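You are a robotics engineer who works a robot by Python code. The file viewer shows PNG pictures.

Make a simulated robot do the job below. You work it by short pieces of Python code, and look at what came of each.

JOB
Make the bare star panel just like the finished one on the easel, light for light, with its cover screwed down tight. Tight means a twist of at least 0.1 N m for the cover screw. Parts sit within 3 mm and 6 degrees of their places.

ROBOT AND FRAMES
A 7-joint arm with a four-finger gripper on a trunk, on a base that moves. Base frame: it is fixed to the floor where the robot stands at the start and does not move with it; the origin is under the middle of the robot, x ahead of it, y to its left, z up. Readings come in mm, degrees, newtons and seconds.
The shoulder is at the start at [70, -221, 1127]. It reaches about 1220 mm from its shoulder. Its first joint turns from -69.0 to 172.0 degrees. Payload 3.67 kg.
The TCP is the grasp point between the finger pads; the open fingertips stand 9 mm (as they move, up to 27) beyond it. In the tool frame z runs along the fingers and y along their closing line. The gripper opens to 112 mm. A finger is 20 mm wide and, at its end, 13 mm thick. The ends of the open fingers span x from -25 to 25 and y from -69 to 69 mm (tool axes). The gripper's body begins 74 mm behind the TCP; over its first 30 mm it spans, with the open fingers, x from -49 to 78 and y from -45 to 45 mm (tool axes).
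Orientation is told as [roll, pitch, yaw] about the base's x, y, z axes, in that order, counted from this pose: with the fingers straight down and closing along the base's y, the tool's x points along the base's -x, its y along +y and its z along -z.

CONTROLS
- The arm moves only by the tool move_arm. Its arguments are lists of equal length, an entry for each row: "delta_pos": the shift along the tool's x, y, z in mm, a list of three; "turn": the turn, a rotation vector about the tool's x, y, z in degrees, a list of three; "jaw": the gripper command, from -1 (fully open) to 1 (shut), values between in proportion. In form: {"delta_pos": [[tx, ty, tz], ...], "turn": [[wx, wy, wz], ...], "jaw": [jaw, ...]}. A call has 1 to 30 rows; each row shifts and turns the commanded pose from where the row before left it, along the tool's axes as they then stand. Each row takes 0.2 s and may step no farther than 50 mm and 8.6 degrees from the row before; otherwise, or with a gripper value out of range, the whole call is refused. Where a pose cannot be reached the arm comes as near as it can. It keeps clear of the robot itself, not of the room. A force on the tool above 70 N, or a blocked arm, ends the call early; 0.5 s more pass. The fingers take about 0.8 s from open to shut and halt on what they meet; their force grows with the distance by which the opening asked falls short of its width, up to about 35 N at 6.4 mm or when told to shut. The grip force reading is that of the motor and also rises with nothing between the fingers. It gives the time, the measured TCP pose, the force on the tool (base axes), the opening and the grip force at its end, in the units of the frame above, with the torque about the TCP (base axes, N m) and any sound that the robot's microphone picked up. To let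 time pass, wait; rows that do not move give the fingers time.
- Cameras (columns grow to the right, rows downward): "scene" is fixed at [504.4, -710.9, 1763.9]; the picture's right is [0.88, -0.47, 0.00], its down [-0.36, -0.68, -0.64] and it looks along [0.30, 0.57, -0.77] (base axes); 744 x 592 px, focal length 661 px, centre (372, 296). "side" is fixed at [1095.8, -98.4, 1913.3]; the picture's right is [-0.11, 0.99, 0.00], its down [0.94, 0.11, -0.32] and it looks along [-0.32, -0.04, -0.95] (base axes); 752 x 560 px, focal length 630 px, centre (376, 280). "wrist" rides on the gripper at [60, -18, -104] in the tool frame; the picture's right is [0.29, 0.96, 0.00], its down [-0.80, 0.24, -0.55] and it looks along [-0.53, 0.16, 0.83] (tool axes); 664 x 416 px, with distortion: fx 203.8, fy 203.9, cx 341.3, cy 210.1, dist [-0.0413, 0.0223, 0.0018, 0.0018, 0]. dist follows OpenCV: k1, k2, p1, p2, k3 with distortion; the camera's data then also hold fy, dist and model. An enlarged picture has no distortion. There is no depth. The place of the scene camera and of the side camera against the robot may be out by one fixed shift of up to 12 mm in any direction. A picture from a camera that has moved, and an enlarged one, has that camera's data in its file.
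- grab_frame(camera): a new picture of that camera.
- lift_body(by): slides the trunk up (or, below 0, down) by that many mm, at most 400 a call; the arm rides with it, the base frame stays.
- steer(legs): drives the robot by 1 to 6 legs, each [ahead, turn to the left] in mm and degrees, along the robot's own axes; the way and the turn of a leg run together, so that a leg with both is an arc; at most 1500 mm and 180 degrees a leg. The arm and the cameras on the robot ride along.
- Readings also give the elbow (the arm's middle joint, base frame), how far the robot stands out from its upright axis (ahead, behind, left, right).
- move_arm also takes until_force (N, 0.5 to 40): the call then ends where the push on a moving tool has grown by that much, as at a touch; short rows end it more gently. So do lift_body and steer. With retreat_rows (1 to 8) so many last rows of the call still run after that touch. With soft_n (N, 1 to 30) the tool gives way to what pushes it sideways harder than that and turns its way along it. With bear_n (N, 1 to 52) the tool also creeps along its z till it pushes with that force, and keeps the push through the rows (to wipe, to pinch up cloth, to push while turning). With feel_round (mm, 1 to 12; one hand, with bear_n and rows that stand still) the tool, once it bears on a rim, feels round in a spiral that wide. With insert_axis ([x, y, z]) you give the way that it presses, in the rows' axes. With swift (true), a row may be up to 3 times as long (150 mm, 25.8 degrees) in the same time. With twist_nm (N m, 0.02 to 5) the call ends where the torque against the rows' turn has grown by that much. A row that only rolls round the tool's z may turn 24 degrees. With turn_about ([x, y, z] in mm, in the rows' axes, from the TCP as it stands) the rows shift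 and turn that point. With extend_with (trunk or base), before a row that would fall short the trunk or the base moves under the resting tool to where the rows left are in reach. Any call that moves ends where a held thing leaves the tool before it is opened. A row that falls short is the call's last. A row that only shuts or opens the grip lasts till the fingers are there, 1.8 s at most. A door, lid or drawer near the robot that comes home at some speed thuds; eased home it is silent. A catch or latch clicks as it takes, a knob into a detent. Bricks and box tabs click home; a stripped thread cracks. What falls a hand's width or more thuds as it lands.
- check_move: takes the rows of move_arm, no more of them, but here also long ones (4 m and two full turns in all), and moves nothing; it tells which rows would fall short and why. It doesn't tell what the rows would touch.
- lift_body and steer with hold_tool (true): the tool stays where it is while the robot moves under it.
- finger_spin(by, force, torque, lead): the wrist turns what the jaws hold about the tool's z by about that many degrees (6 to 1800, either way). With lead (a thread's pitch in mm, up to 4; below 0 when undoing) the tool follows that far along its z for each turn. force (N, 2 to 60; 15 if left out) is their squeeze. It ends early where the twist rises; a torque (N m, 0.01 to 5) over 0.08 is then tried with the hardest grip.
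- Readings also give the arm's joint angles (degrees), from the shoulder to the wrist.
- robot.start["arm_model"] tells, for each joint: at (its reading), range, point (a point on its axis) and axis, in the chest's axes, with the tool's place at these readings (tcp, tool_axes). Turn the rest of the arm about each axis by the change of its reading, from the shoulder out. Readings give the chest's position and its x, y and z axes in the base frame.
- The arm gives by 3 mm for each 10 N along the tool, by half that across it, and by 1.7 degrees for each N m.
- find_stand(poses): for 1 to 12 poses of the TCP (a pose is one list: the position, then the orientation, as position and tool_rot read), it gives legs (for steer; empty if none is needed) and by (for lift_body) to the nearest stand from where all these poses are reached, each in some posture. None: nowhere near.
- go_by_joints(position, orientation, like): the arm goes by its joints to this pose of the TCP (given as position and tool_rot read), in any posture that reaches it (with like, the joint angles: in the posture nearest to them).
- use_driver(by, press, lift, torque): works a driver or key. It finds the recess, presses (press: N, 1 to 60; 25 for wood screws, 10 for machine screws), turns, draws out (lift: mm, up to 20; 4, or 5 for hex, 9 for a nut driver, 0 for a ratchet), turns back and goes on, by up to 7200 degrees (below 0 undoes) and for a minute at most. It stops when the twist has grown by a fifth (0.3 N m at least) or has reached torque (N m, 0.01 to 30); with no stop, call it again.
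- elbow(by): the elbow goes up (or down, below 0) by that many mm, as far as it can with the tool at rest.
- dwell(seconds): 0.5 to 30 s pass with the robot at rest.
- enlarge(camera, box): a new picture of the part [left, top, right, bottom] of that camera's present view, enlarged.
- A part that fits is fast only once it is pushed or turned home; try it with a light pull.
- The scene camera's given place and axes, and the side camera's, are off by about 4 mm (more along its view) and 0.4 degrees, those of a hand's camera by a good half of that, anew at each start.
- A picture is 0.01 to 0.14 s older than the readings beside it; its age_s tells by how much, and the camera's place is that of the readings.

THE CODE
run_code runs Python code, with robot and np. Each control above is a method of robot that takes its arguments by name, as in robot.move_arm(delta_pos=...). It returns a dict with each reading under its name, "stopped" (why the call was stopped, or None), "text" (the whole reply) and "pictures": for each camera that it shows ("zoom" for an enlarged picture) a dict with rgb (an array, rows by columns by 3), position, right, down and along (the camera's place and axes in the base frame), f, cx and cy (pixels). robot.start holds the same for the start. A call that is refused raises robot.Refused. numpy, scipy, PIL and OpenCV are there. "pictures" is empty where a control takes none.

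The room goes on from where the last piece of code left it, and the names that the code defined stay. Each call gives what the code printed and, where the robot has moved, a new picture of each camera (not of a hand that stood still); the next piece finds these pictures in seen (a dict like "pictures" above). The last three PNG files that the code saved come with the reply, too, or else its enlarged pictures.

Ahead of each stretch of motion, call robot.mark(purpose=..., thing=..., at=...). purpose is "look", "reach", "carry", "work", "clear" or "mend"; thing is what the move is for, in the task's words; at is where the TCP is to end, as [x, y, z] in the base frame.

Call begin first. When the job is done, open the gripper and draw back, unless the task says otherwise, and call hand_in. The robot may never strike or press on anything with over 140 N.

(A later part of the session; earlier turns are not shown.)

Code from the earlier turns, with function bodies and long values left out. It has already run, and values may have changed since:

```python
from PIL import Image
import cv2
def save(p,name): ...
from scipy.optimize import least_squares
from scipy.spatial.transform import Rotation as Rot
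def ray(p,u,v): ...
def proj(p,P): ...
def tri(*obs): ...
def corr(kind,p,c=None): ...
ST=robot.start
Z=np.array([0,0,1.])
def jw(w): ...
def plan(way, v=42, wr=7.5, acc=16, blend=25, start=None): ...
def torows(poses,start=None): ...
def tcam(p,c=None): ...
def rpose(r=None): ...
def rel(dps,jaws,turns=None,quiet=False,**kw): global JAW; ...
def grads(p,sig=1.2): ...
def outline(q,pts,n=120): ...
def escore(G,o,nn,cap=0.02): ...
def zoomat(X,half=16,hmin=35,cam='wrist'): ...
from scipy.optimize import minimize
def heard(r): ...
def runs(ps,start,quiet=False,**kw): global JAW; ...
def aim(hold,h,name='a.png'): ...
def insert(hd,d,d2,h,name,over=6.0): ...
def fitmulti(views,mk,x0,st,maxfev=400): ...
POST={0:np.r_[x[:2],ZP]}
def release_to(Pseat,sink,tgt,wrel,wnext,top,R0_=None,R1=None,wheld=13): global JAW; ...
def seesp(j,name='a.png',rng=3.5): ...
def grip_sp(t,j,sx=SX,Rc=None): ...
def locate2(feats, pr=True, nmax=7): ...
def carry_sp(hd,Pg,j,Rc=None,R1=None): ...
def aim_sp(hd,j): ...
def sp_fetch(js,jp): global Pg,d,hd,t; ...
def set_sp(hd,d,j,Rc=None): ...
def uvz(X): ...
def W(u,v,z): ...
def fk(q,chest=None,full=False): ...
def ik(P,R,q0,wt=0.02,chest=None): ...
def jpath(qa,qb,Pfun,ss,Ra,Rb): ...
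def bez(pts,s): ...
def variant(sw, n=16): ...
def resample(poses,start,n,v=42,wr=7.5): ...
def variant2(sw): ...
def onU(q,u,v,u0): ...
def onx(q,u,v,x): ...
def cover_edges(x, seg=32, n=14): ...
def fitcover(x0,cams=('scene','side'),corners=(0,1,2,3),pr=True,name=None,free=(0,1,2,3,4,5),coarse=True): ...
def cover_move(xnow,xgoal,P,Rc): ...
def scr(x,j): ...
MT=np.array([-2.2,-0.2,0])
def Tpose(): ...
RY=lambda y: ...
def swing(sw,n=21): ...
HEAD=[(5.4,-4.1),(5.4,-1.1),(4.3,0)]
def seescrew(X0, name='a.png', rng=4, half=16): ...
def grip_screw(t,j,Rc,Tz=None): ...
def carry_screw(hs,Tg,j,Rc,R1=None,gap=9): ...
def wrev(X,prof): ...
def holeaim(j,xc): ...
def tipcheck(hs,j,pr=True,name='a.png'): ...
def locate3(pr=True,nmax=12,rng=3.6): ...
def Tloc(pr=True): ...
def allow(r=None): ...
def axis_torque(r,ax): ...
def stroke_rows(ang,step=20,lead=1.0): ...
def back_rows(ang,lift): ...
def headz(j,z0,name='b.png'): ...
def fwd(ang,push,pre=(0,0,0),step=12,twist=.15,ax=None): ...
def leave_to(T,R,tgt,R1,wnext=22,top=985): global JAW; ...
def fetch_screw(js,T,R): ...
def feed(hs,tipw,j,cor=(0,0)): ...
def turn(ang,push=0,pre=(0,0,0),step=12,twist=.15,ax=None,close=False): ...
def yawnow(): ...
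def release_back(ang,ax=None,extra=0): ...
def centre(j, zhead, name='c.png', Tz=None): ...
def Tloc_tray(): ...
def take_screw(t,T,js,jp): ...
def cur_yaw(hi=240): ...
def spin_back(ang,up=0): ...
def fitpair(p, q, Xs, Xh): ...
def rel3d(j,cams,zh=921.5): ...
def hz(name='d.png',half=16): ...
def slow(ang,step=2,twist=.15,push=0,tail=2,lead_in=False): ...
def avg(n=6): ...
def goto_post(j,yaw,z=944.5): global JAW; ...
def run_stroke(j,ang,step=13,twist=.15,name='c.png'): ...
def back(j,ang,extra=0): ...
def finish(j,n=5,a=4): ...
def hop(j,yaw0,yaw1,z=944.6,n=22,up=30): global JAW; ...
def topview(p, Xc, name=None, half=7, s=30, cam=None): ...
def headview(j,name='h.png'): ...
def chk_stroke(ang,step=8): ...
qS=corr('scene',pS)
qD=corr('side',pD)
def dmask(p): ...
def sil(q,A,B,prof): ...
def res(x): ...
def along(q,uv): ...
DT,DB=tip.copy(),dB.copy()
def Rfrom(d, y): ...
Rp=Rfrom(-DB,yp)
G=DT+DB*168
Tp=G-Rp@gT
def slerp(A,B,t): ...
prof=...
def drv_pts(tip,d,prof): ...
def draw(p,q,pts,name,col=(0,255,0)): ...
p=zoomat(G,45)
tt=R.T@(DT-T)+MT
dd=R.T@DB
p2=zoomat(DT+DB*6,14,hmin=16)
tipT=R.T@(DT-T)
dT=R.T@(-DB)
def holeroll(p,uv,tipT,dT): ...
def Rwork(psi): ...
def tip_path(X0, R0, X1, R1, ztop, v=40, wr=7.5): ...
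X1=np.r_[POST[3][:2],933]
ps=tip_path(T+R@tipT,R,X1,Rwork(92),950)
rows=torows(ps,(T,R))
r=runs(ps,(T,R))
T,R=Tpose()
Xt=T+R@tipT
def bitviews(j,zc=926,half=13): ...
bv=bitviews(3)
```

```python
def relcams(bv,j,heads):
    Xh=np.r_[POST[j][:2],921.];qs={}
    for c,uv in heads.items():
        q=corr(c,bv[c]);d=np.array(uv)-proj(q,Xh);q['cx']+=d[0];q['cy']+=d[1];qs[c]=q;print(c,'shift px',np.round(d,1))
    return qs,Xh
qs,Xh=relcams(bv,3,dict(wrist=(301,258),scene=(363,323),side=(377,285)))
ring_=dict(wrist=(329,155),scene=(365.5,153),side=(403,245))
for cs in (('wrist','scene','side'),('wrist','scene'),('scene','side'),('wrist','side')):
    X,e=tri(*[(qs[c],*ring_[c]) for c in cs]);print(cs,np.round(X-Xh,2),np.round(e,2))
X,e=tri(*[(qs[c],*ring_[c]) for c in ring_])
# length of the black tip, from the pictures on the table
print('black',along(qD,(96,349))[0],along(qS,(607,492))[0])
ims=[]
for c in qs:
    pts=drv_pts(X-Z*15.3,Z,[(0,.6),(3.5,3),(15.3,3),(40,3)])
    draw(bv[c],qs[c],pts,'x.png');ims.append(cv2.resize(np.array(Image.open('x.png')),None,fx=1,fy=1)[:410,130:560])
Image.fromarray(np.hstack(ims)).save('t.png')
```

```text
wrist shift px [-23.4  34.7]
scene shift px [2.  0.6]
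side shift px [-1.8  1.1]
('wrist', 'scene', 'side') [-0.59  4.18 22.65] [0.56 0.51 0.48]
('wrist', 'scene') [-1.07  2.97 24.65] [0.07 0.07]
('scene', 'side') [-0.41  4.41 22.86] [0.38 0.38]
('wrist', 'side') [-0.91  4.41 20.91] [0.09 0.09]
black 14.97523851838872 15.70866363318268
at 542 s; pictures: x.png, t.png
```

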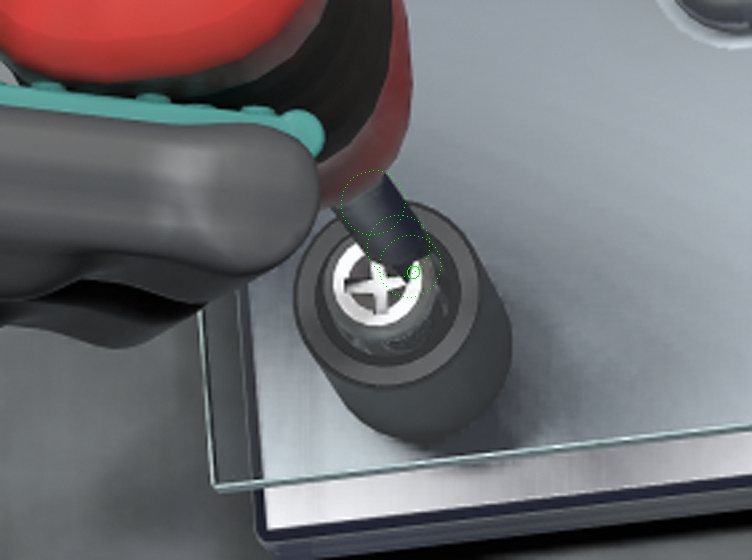

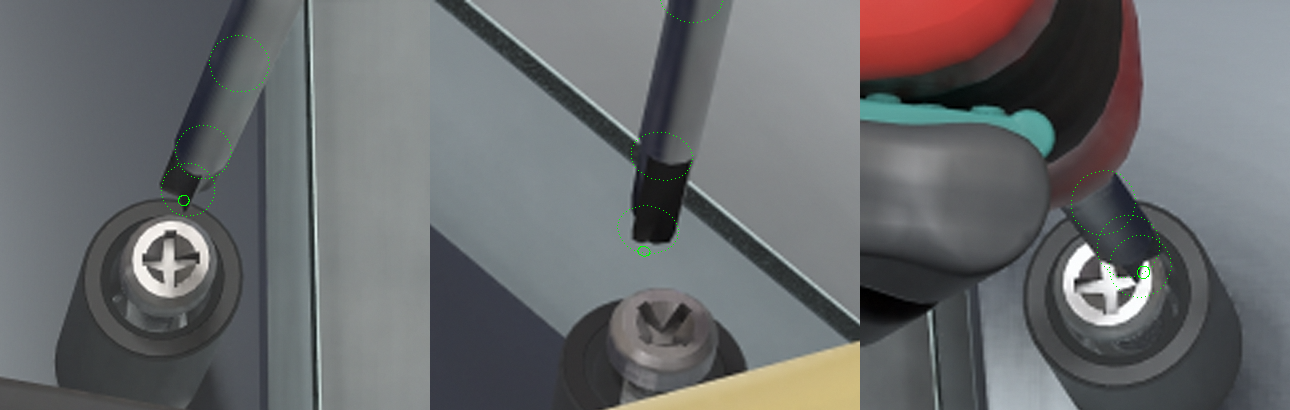

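```python
def circ(C,r_,d=Z,n=48):
    a=np.cross(d,[0,1,0]);a/=np.linalg.norm(a);b=np.cross(d,a);th=np.linspace(0,2*np.pi,n,endpoint=False)
    return C+r_*(np.cos(th)[:,None]*a+np.sin(th)[:,None]*b)
def cnorm(uv):
    t=np.roll(uv,-1,0)-np.roll(uv,1,0);n=np.c_[t[:,1],-t[:,0]];return n/np.linalg.norm(n,axis=1)[:,None]
def headshift(p,q,Xh,rng=45):
    G_=grads(p);best=np.zeros(2)
    sets=[proj(q,circ(Xh,4.3)),proj(q,circ(Xh,2.9))];sets=[(s,cnorm(s)) for s in sets]
    o,nn=outline(q,np.concatenate([circ(Xh+Z*z,r_) for r_,z in HEAD]),60);sets.append((o,nn))
    for g in (np.arange(-rng,rng+1,1.5),np.arange(-1.5,1.6,.25)):
        D=best+np.stack(np.meshgrid(g,g),-1).reshape(-1,2)
        sc=sum(escore(G_,s[None]+D[:,None],n[None]) for s,n in sets)/3;k=sc.argmax();best=D[k]
    return best,sc[k],G_
def shaft_pts(q,Xr,d,r_,L):
    # Xr: centre of the silver/black ring, d: up the shaft
    v=q['position']-Xr;n=np.cross(d,v);n/=np.linalg.norm(n);m=np.cross(n,d);ss=np.linspace(1,L,24)
    A=proj(q,Xr+n*r_+ss[:,None]*d);B=proj(q,Xr-n*r_+ss[:,None]*d)
    th=np.linspace(-1.1,1.1,16);C=proj(q,Xr+r_*(np.cos(th)[:,None]*m+np.sin(th)[:,None]*n))
    def nr(P_):
        t=np.gradient(P_,axis=0);n_=np.c_[t[:,1],-t[:,0]];return n_/np.linalg.norm(n_,axis=1)[:,None]
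    return np.r_[A,B,C],np.r_[nr(A),nr(B),nr(C)]
def fitbit(bv,j,x0,cams,L=dict(wrist=45,scene=20,side=20),rng=dict(wrist=45,scene=8,side=8),name='t.png',d0=None,free_tilt=False,r_=3.0,pre=None):
    Xh=np.r_[POST[j][:2],921.];qs={};Gs={}
    for c in cams:
        q=corr(c,bv[c])
        if pre and c in pre: dd_=np.array(pre[c])-proj(q,Xh);q['cx']+=dd_[0];q['cy']+=dd_[1]
        d,sc,Gs[c]=headshift(bv[c],q,Xh,4 if pre and c in pre else rng[c]);q['cx']+=d[0];q['cy']+=d[1];qs[c]=q;print(c,'head at',np.round(proj(q,Xh),1),round(float(sc),2))
    d0=Z if d0 is None else d0
    def dirn(x): 
        d=d0+(np.r_[x[3:5]/50,0] if len(x)>3 else 0);return d/np.linalg.norm(d)
    def cost(x): return -sum(float(escore(Gs[c],*shaft_pts(qs[c],Xh+x[:3],dirn(x),r_,L[c]))) for c in cams)/len(cams)
    rs=np.random.RandomState(0);res_=[]
    for k in range(40):
        xs=np.r_[np.array(x0)+rs.uniform(-1,1,3)*[1.5,1.5,2.5]*(k>0),[0,0] if free_tilt else []]
        s=minimize(cost,xs,method='Nelder-Mead',options=dict(initial_simplex=xs+np.vstack([np.zeros(len(xs)),np.eye(len(xs))*.4]),xatol=.01,fatol=1e-4));res_.append((s.fun,s.x))
    res_.sort(key=lambda a:a[0]);x=res_[0][1];d=dirn(x);tipX=x[:3]-d*15.3
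    print('ring',np.round(x,2),'score',round(-res_[0][0],2),'tip off head',np.round(tipX,2),'dir',np.round(d,3))
    ims=[]
    for c in cams:
        a=np.ascontiguousarray(np.asarray(bv[c]['rgb']).astype(np.uint8));cc=proj(qs[c],Xh+Z*8).astype(int)
        for u,v in np.r_[shaft_pts(qs[c],Xh+x[:3],d,r_,L[c])[0],proj(qs[c],circ(Xh,4.3)),proj(qs[c],(Xh+tipX)[None])]: cv2.circle(a,(int(round(u)),int(round(v))),0,(0,255,0),-1)
        a=np.pad(a,((200,200),(200,200),(0,0)));ims.append(cv2.resize(a[cc[1]+20:cc[1]+340,cc[0]+80:cc[0]+320],None,fx=1.8,fy=1.8,interpolation=cv2.INTER_CUBIC))
    Image.fromarray(np.hstack(ims)).save(name)
    return tipX,d,qs
tipX,dd,qs=fitbit(bv,3,[-.6,3.8,24],('wrist','scene','side'),free_tilt=True,pre=dict(wrist=(301,258)))
```

```text
wrist head at [300.8 258.2] 0.77
scene head at [365.  323.6] 0.54
side head at [377.1 281.7] 0.63
ring [-0.87  3.61 24.91  0.36 -1.42] score 0.64 tip off head [-0.98  4.04  9.62] dir [ 0.01 -0.03  1.  ]
at 542 s; pictures: t.png
```

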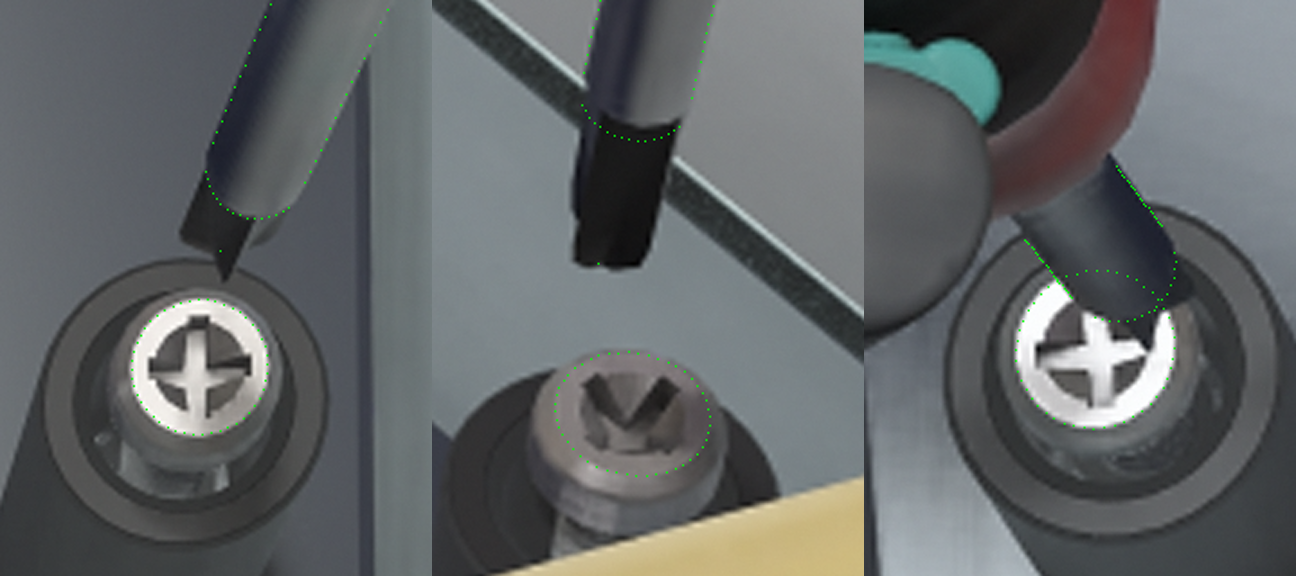

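```python
T,R=Tpose()
tipT=R.T@(Xh+tipX-T);dT=R.T@(-dd);print(tipT,dT)
def tipmove(dX,Rn=None,n=3,**kw):
    T,R=Tpose();X0=T+R@tipT;Rn=R if Rn is None else Rn;ps=[]
    w=np.cumsum([.5]+[1]*(n-2)+[.5]) if n>1 else np.array([1.]);w=w/w[-1]
    for s in w:
        Ri=slerp(R,Rn,s);ps.append((X0+np.array(dX)*s-Ri@tipT,Ri,1))
    return runs(ps,(T,R),**kw)
def upright(R):
    d=R@dT;w=np.cross(d,-Z);return Rot.from_rotvec(w).as_matrix()@R
dX=np.array([0,0,2.5])-tipX
robot.mark(purpose='carry',thing='screwdriver',at=(T+dX).tolist())
r=tipmove(dX,upright(R))
bv=bitviews(3)
tipX,dd,qs=fitbit(bv,3,[0,0,18],('wrist','scene','side'),free_tilt=True)
```

```text
[-158.92   -2.49   76.92] [-0.94 -0.01  0.35]
t 542.9 P [ 947.1 -239.6 1098.4] rot [  1.6  69.3 -87. ] F [ 0.4 -0.4 -0.7] T [-0.02  0.02  0.02] w 33.1 g 34.6 stop None
wrist head at [300.  263.4] 0.64
scene head at [363.5 321.9] 0.35
side head at [376.8 280.4] 0.6
ring [ 0.34  0.69 16.98 -0.11 -0.03] score 0.6 tip off head [0.38 0.69 1.68] dir [-0. -0.  1.]
at 543 s; pictures: scene, wrist, side, t.png
```

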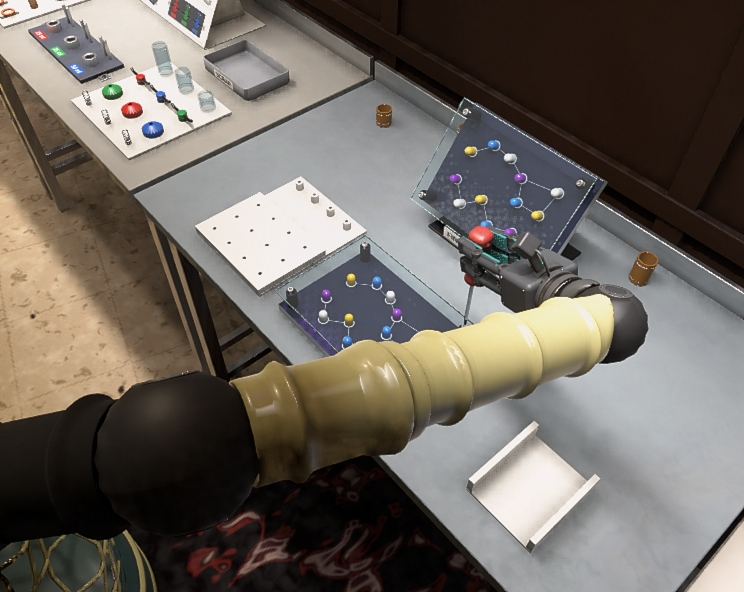

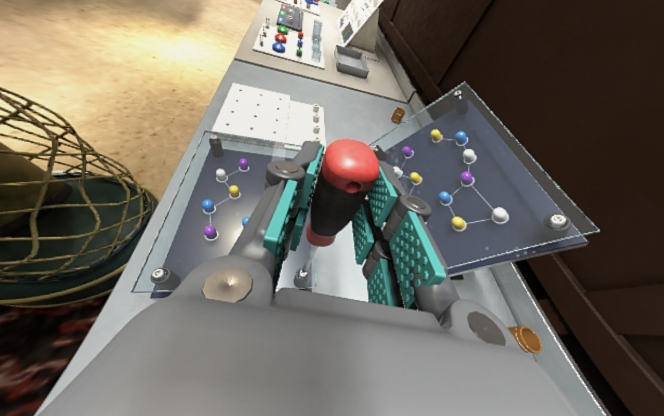

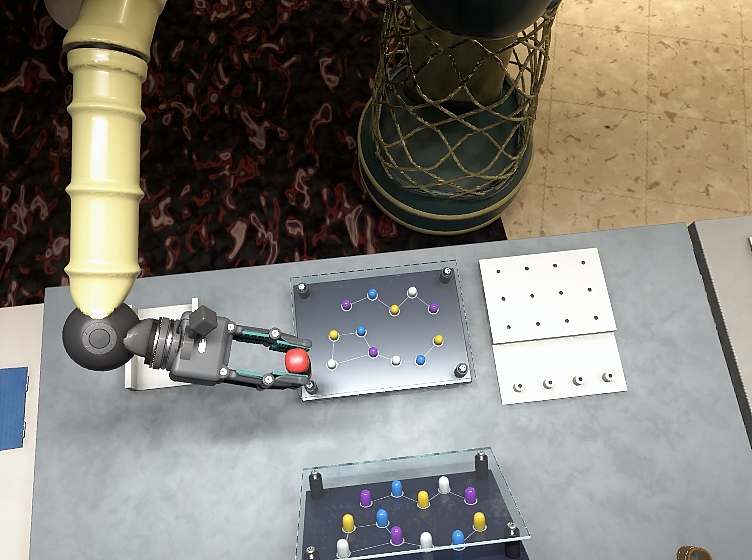

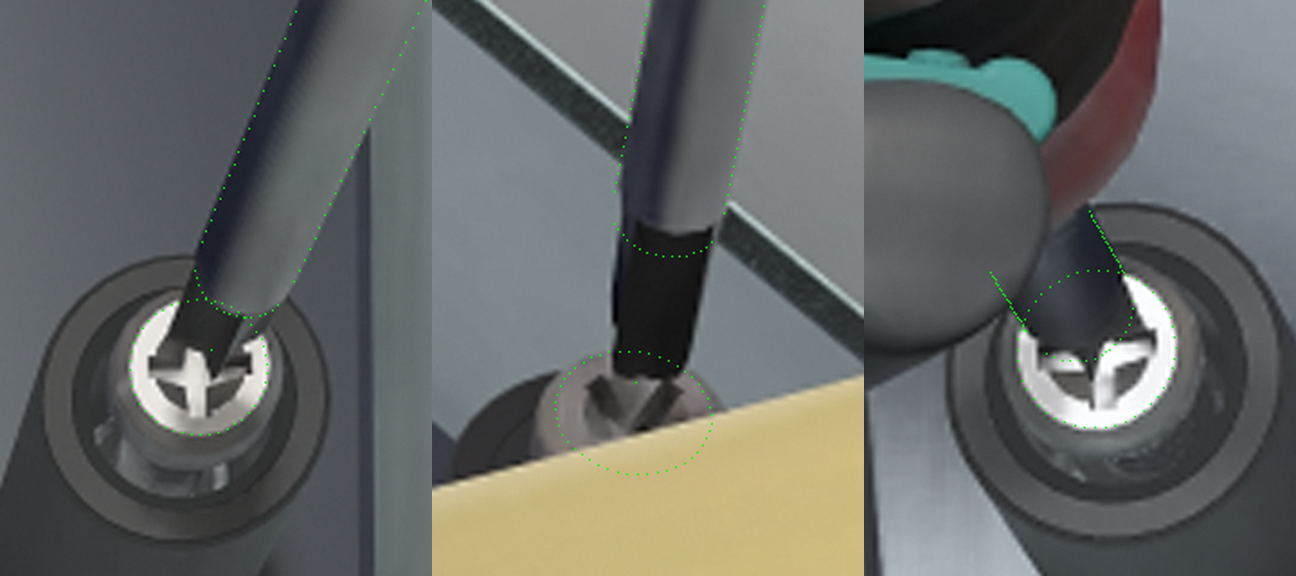

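```python
def bit_in(tipX,depth=10,force=5,step=1.0):
    T,R=Tpose();X0=T+R@tipT;n=int(depth/step)
    ps=[(T+np.r_[-tipX[:2]*min(i/1.5,1),-step*i],R,1) for i in range(1,n+1)]
    z0=Tpose()[0][2];r=runs(ps,(T,R),until_force=force);print('went down',round(z0-Tpose()[0][2],1),heard(r));return r
robot.mark(purpose='work',thing='cover screw',at=(Tpose()[0]-Z*6).tolist())
r=bit_in(tipX)
bv=bitviews(3)
tipX,dd,qs=fitbit(bv,3,[0,0,13],('wrist','scene','side'),free_tilt=True)
```

```text
t 545.5 P [ 946.3 -241.  1094. ] rot [  1.6  69.3 -87. ] F [ 0.1  0.3 -0.8] T [-0.03  0.   -0.02] w 33.1 g 33.1 stop stopped in row 10: the force on the tool changed by as much as was asked; the commanded pose now lies on the row's line, as far along as the tool got
went down 4.0 []
wrist head at [297.5 260.1] 0.63
scene head at [365.3 323.9] 0.46
side head at [377.1 280.7] 0.63
ring [ 0.08 -0.89 15.05 -0.08  0.56] score 0.62 tip off head [ 0.1  -1.06 -0.25] dir [-0.    0.01  1.  ]
at 545 s; pictures: scene, wrist, side, t.png
```

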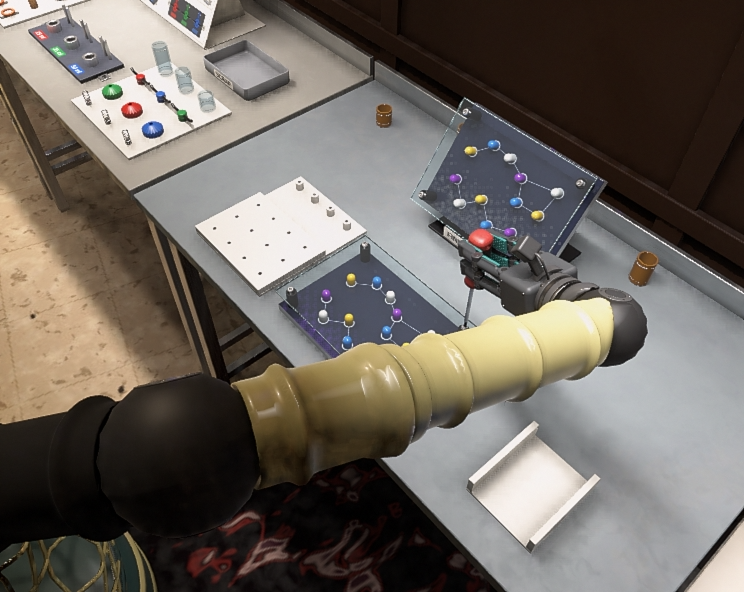

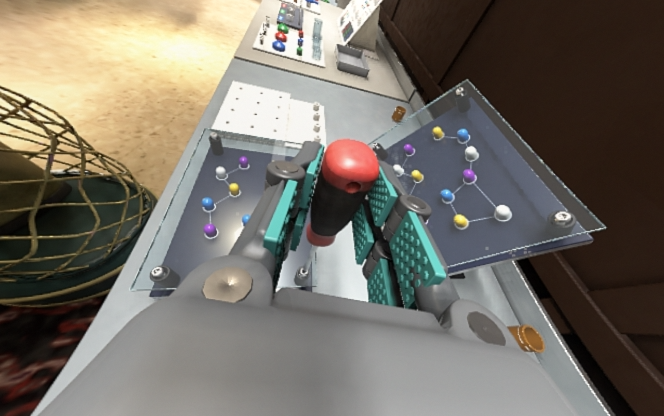

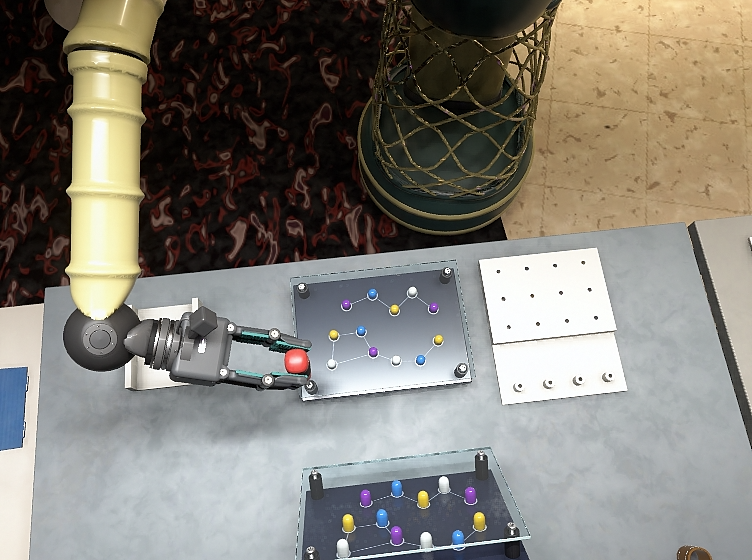

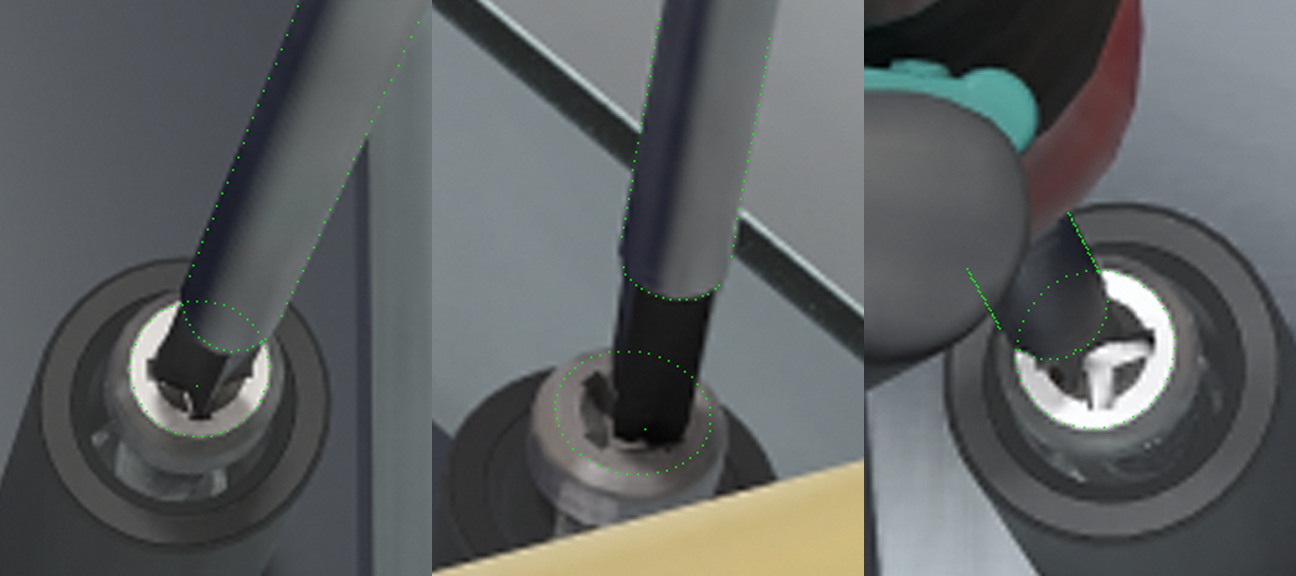

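```python
T,R=Tpose()
ps=[(T+np.array([-.1,.8,-1]),R,1),(T+np.array([-.1,.8,-3]),R,1),(T+np.array([-.1,.8,-5]),R,1),(T+np.array([-.1,.8,-6]),R,1),(T+np.array([-.1,.8,-6]),R,1),(T+np.array([-.1,.8,-6]),R,1)]
r=runs(ps,(T,R));print(r['mean_force'] if 'mean_force' in r else [l for l in r['text'].split('\n') if 'mean' in l],heard(r),Tpose()[0]-T)
bv=bitviews(3)
tipX,dd,qs=fitbit(bv,3,[0,0,12],('wrist','scene','side'),free_tilt=True)
```

```text
t 546.7 P [ 944.3 -239.1 1092.4] rot [  2.3  69.3 -86.2] F [ 1.1 -1.2  7.9] T [-0.04 -0.03 -0.04] w 33.1 g 33.8 stop None
['mean force: [0.74, -1.05, 7.22]'] [] [-1.1   1.84 -2.25]
wrist head at [298.1 258.5] 0.64
scene head at [364.8 322.9] 0.49
side head at [377.3 280.4] 0.63
ring [ 0.07  0.21 12.35 -0.29  0.77] score 0.63 tip off head [ 0.16 -0.02 -2.95] dir [-0.01  0.01  1.  ]
at 547 s; pictures: scene, wrist, side, t.png
```

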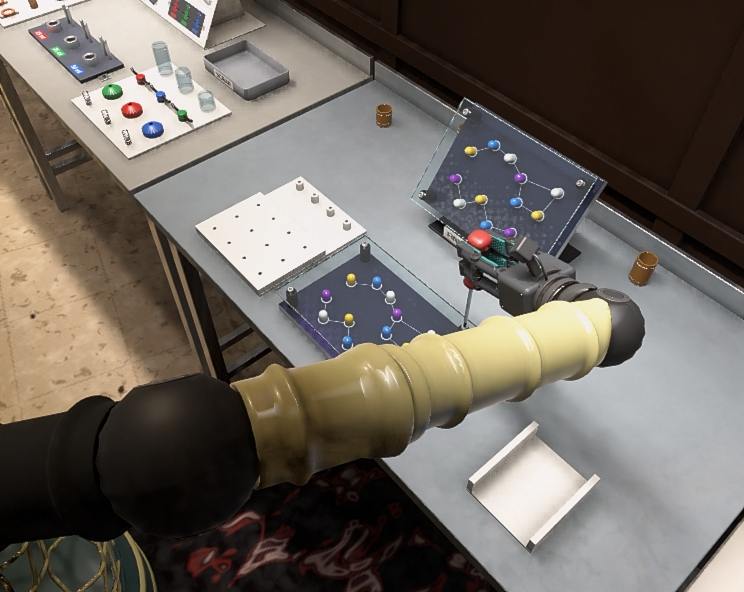

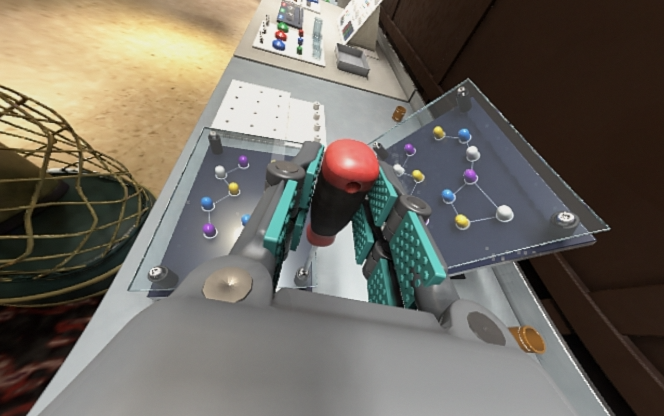

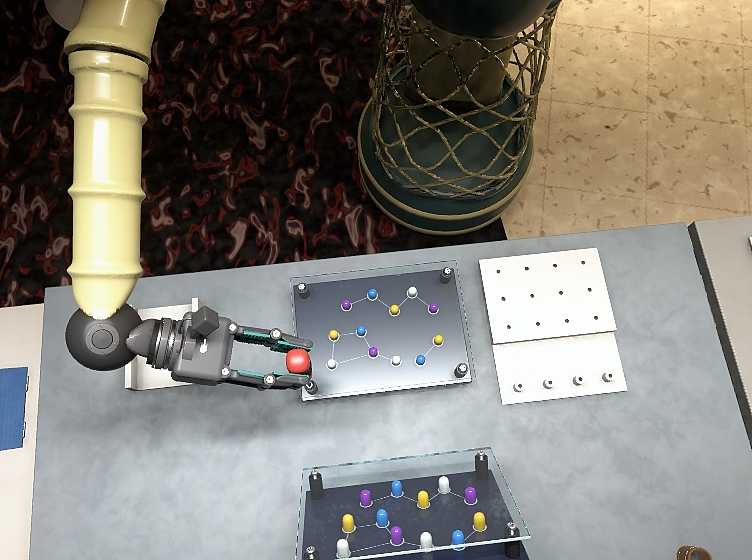

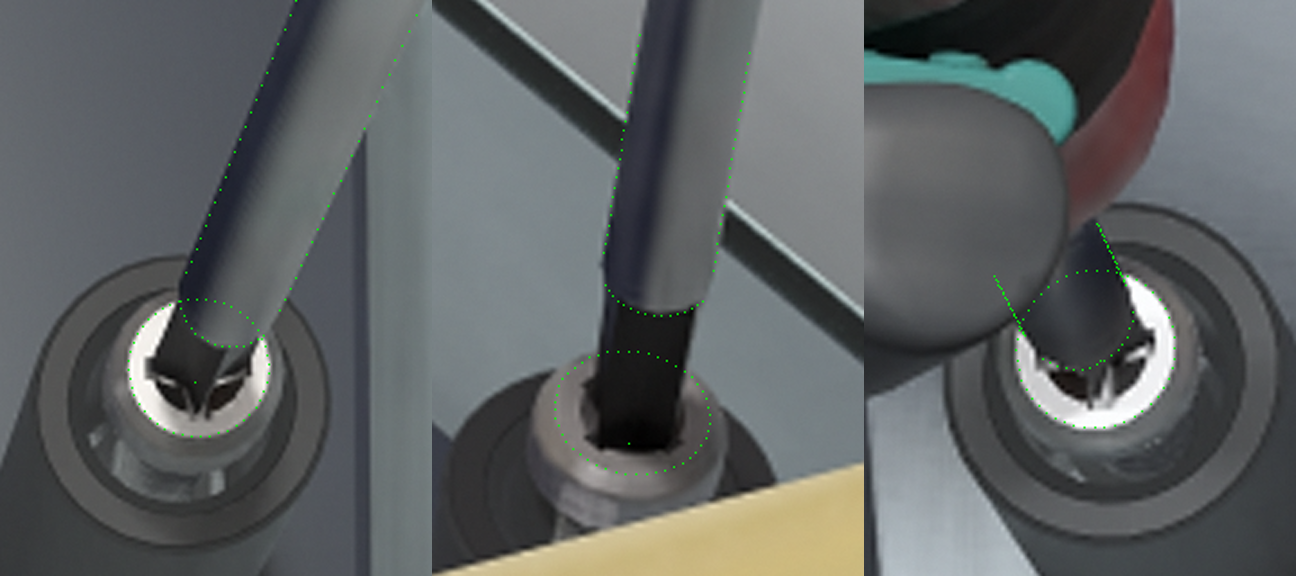

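```python
T,R=Tpose();tipT=R.T@(Xh+tipX-T);dT=R.T@(-dd);print(tipT,dT)
def psi_of(R): return np.degrees(np.arctan2(R[1,2],R[0,2]))
def bit_torque(r):
    P,R=rpose(r);return float((np.array(r['torque'])-np.cross(R@tipT/1000,np.array(r['wrist_force'])))[2])
def drive(j,ang,step=2,twist=.22,push=0.,tail=0):
    T,R=Tpose();ax=R.T@(-Z);n=int(np.ceil(ang/step));a=ang/n
    Re=Rot.from_euler('z',-ang,degrees=True).as_matrix()@R
    robot.mark(purpose='work',thing='cover screw',at=(T+R@tipT-Re@tipT).tolist())
    dp=[list(ax*a/360) for i in range(n)]+[[0,0,0]]*tail;tr=[list(ax*a)]*n+[[0,0,0]]*tail
    dp[0]=list(np.array(dp[0])+ax*push)
    kw=dict(twist_nm=twist) if twist else {}
    r=rel(dp,1,tr,turn_about=list(map(float,tipT)),**kw)
    print(heard(r),'turned',round(psi_of(R)-psi_of(Tpose()[1]),1),'psi',round(psi_of(Tpose()[1]),1),'bit torque',round(bit_torque(r),3),r['joint angles'])
    return r
print('psi',psi_of(R),bit_torque(ST))
r=drive(3,40,2,.22,push=1.0)
bv=bitviews(3)
tipX,dd,qs=fitbit(bv,3,[0,0,12],('wrist','side'),free_tilt=False)
```

```text
[-157.17   -1.64   75.69] [-0.94 -0.01  0.34]
psi 91.36393419436678 -0.022686218416566106
t 554.3 P [ 936.1 -235.7 1091.6] rot [   2.8   69.5 -125.3] F [-0.1 -0.5  9.1] T [-0.07 -0.05  0.15] w 33.1 g 34.2 stop None
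[] turned 39.6 psi 51.8 bit torque 0.154 [132.0, 39.4, 26.4, 89.9, 46.4, -27.4, 66.4]
wrist head at [307.2 271.9] 0.61
side head at [377.1 281.2] 0.63
ring [1.03 1.04 8.52] score 0.75 tip off head [ 1.03  1.04 -6.78] dir [0. 0. 1.]
at 554 s; pictures: scene, wrist, side, t.png
```

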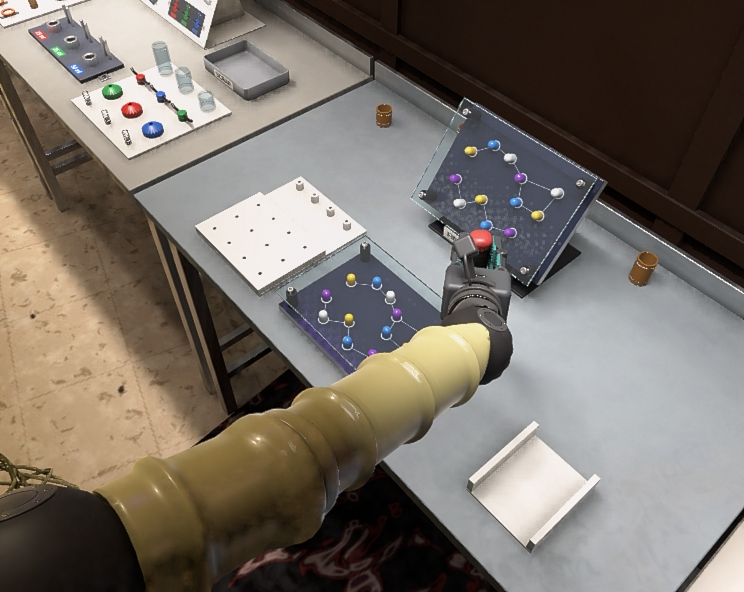

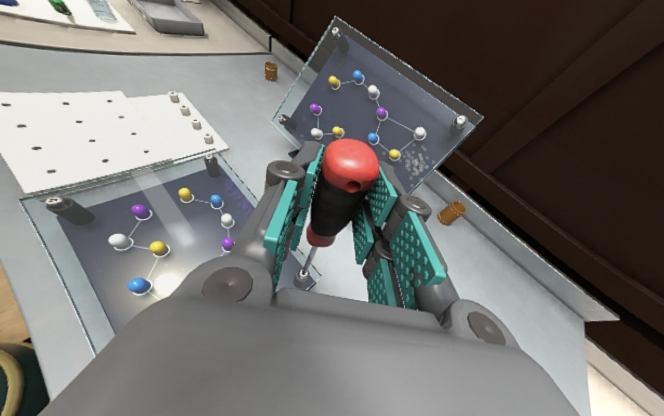

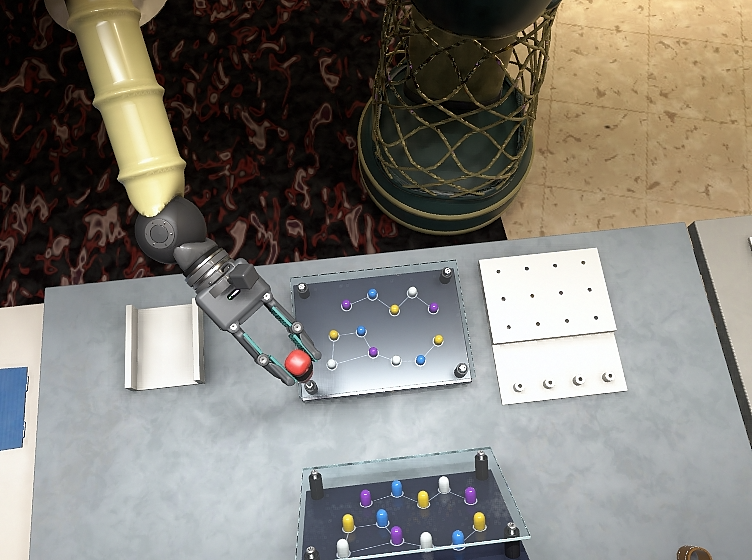

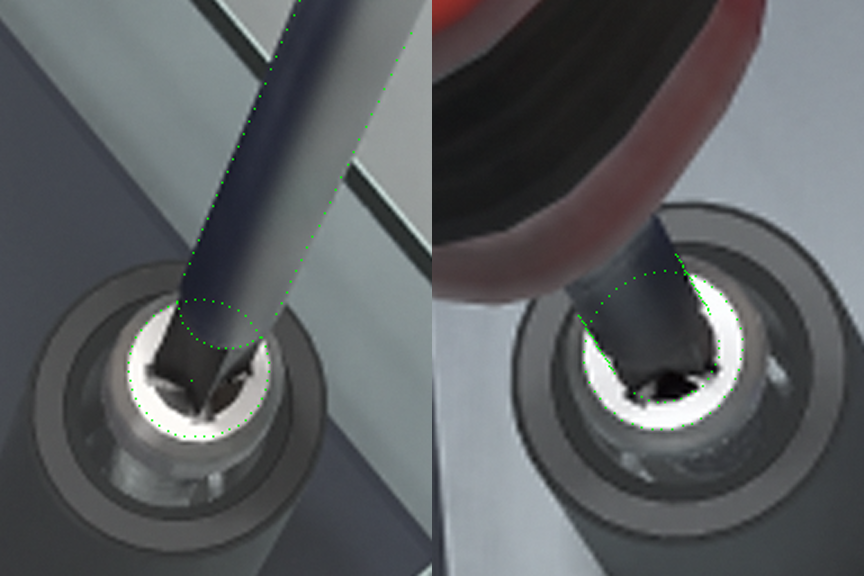

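```python
r=drive(3,26,2,.2,push=0.3)
def bitpic(j,name='t.png',cams=('wrist','side')):
    bv=bitviews(j,zc=923,half=10);ims=[]
    for c in cams:
        q=corr(c,bv[c]);a=np.asarray(bv[c]['rgb']).astype(np.uint8);h,w=a.shape[:2]
        ims.append(cv2.resize(a[h//2-160:h//2+160,w//2-160:w//2+160],None,fx=1.6,fy=1.6,interpolation=cv2.INTER_CUBIC))
    Image.fromarray(np.hstack(ims)).save(name)
bitpic(3)
```

```text
t 557.3 P [ 930.9 -228.8 1091.9] rot [   3.4   69.6 -150.7] F [ 1.4 -0.6  6. ] T [ 0.02 -0.17  0.24] w 33.1 g 33.7 stop None
[] turned 26.0 psi 25.8 bit torque 0.257 [115.9, 53.4, 59.9, 102.6, 42.8, 19.4, 64.1]
at 557 s; pictures: scene, wrist, side, t.png
```

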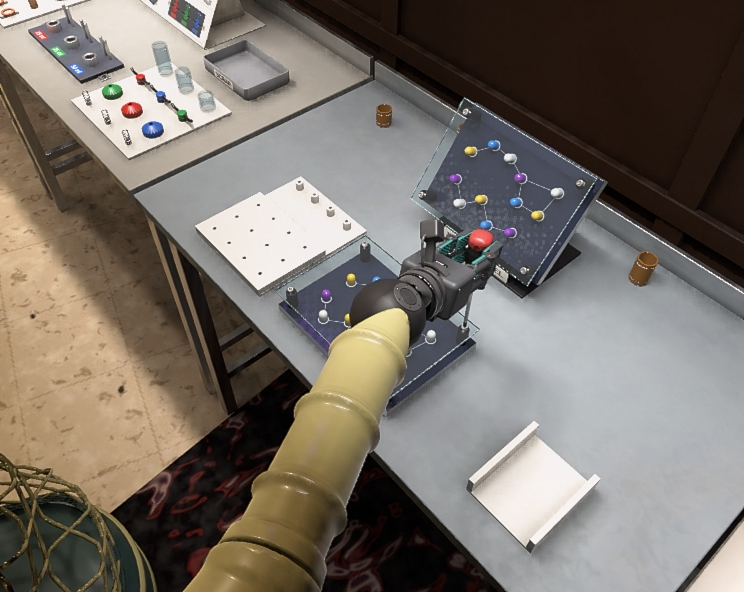

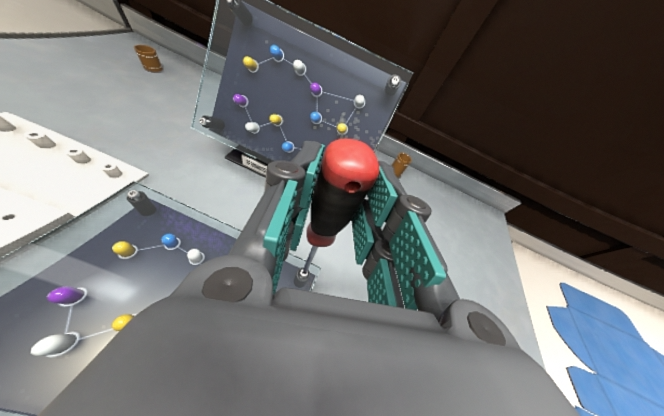

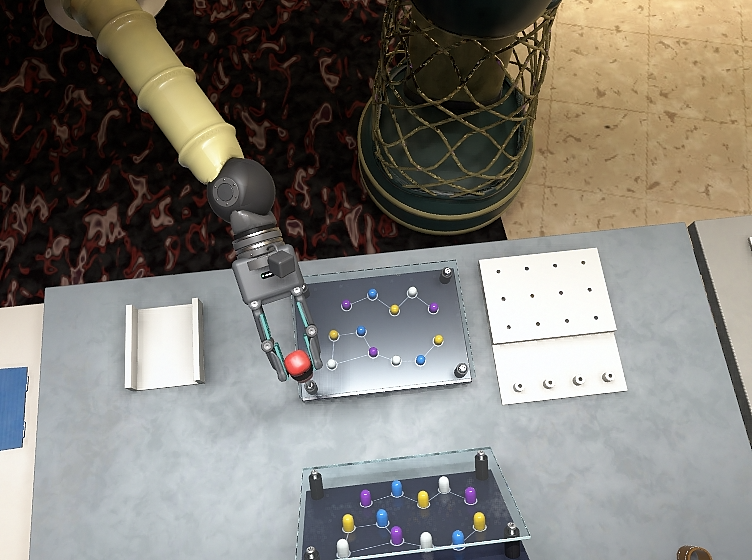

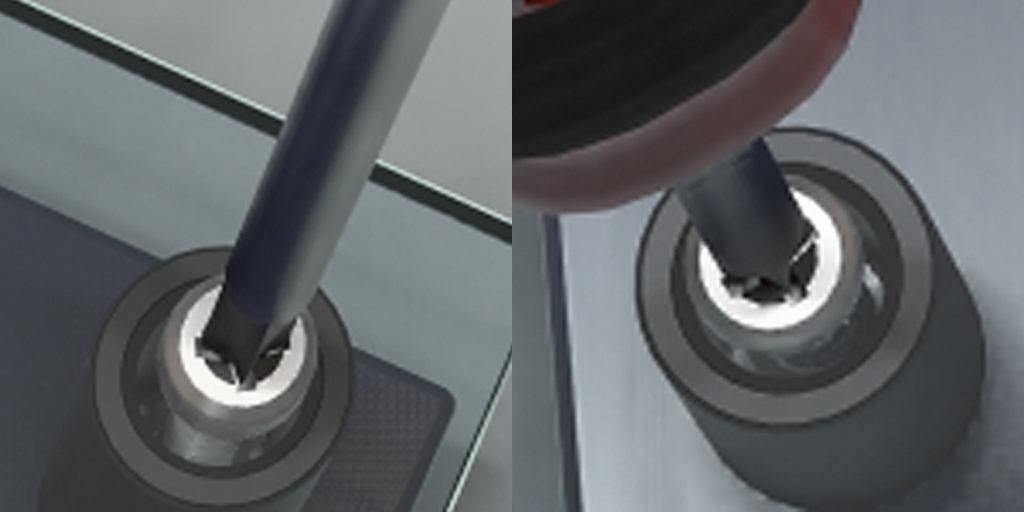

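```python
TQ={3:.257};FIN=12
def plan_bit(j,psi,hover=6.0,ztop=945):
    T,R=Tpose();X0=T+R@tipT
    ps=tip_path(X0,R,np.r_[POST[j][:2],921+hover],Rwork(psi),ztop,v=42,wr=8.2)
    st=(T-Z*max(ST['wrist_force'][2],0)*.35,R)
    return ps,st
ps,st=plan_bit(0,32+90-FIN)
for P_,R_,j_ in ps: print(np.round(uvz(P_+R_@tipT)),round(psi_of(R_)),'wrist',np.round(uvz(P_+R_@np.array([0,0,-240]))))
rows=torows(ps,st);print(np.linalg.norm(rows['turn'],axis=1).max(),np.linalg.norm(rows['delta_pos'],axis=1).max())
def chk_after(ps,st,ang,n=8):
    P_,R_,_=ps[-1];X=P_+R_@tipT;ex=[]
    for i in range(1,n+1):
        Ri=Rot.from_euler('z',-ang*i/n,degrees=True).as_matrix()@R_;ex.append((X-Z*9-Ri@tipT,Ri,1))
    return robot.check_move(**torows((list(ps)+ex)[-30:] if len(ps)+n<=30 else list(ps[1::2])+[ps[-1]]+ex,st))['text']
print(chk_after(ps,st,75))
```

```text
[ 873. -431.  924.] 26 wrist [ 637. -483. 1182.]
[ 873. -431.  938.] 26 wrist [ 637. -483. 1196.]
[ 871. -428.  945.] 27 wrist [ 636. -484. 1202.]
[ 866. -420.  945.] 30 wrist [ 634. -488. 1202.]
[ 856. -406.  945.] 34 wrist [ 631. -493. 1202.]
[ 843. -387.  945.] 41 wrist [ 630. -499. 1202.]
[ 830. -368.  945.] 48 wrist [ 631. -504. 1202.]
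[ 817. -348.  945.] 54 wrist [ 635. -507. 1202.]
[ 804. -329.  945.] 61 wrist [ 642. -508. 1202.]
[ 790. -309.  945.] 68 wrist [ 651. -506. 1202.]
[ 777. -290.  945.] 75 wrist [ 662. -502. 1202.]
[ 764. -270.  945.] 81 wrist [ 674. -495. 1201.]
[ 751. -250.  945.] 88 wrist [ 688. -484. 1201.]
[ 737. -231.  945.] 95 wrist [ 702. -471. 1201.]
[ 724. -212.  945.] 101 wrist [ 717. -455. 1201.]
[ 715. -198.  945.] 106 wrist [ 728. -441. 1200.]
[ 709. -190.  943.] 109 wrist [ 734. -432. 1199.]
[ 708. -187.  933.] 110 wrist [ 737. -429. 1189.]
[ 708. -187.  927.] 110 wrist [ 737. -429. 1182.]
6.708047602823962 22.020450281535688
every row is in reach
at 557 s; pictures: scene, wrist, side
```

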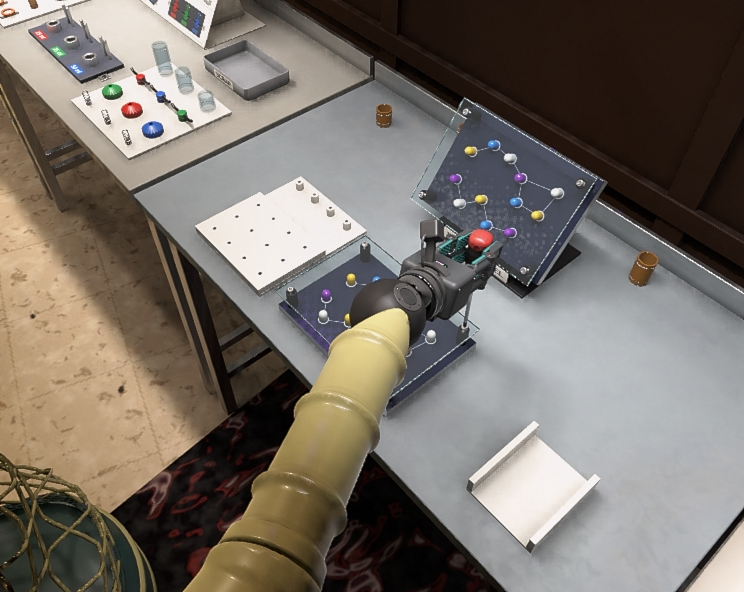

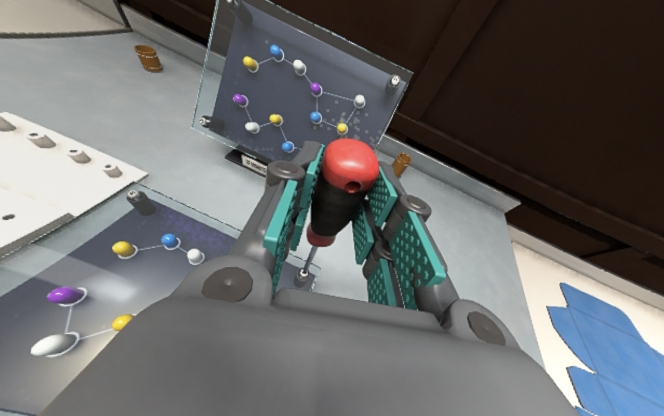

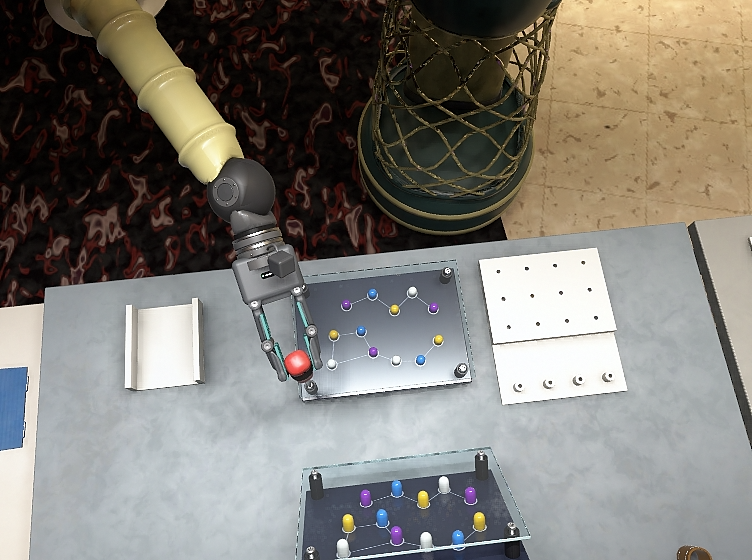

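```python
def plan_bit(j,psi,hover=6.0,ztop=945,X1=None,R1=None):
    T,R=Tpose();X0=T+R@tipT;Rb=Rot.from_euler('z',2,degrees=True).as_matrix()@R
    X1=np.r_[POST[j][:2],921+hover] if X1 is None else X1
    ps=[(X0-Rb@tipT,Rb,1)]+tip_path(X0,Rb,X1,Rwork(psi) if R1 is None else R1,ztop,v=42,wr=8.2)
    st=(T-Z*max(ST['wrist_force'][2],0)*.35,R)
    return ps,st
ps,st=plan_bit(0,110)
robot.mark(purpose='carry',thing='screwdriver',at=ps[-1][0].tolist())
r=runs(ps,st);print(r['joint angles'],heard(r))
bv=bitviews(0)
for c in bv: save(bv[c],'b_%s.png'%c)
```

```text
t 561.5 P [ 739.   -37.7 1102.2] rot [  0.1  70.2 -70.7] F [ 0.3  0.2 -1.1] T [-0.01 -0.02  0.  ] w 33.1 g 33.5 stop None
[132.5, 25.3, 27.0, 93.4, 34.1, -69.0, 59.9] []
at 561 s; pictures: scene, wrist, side, b_wrist.png, b_scene.png, b_side.png
```

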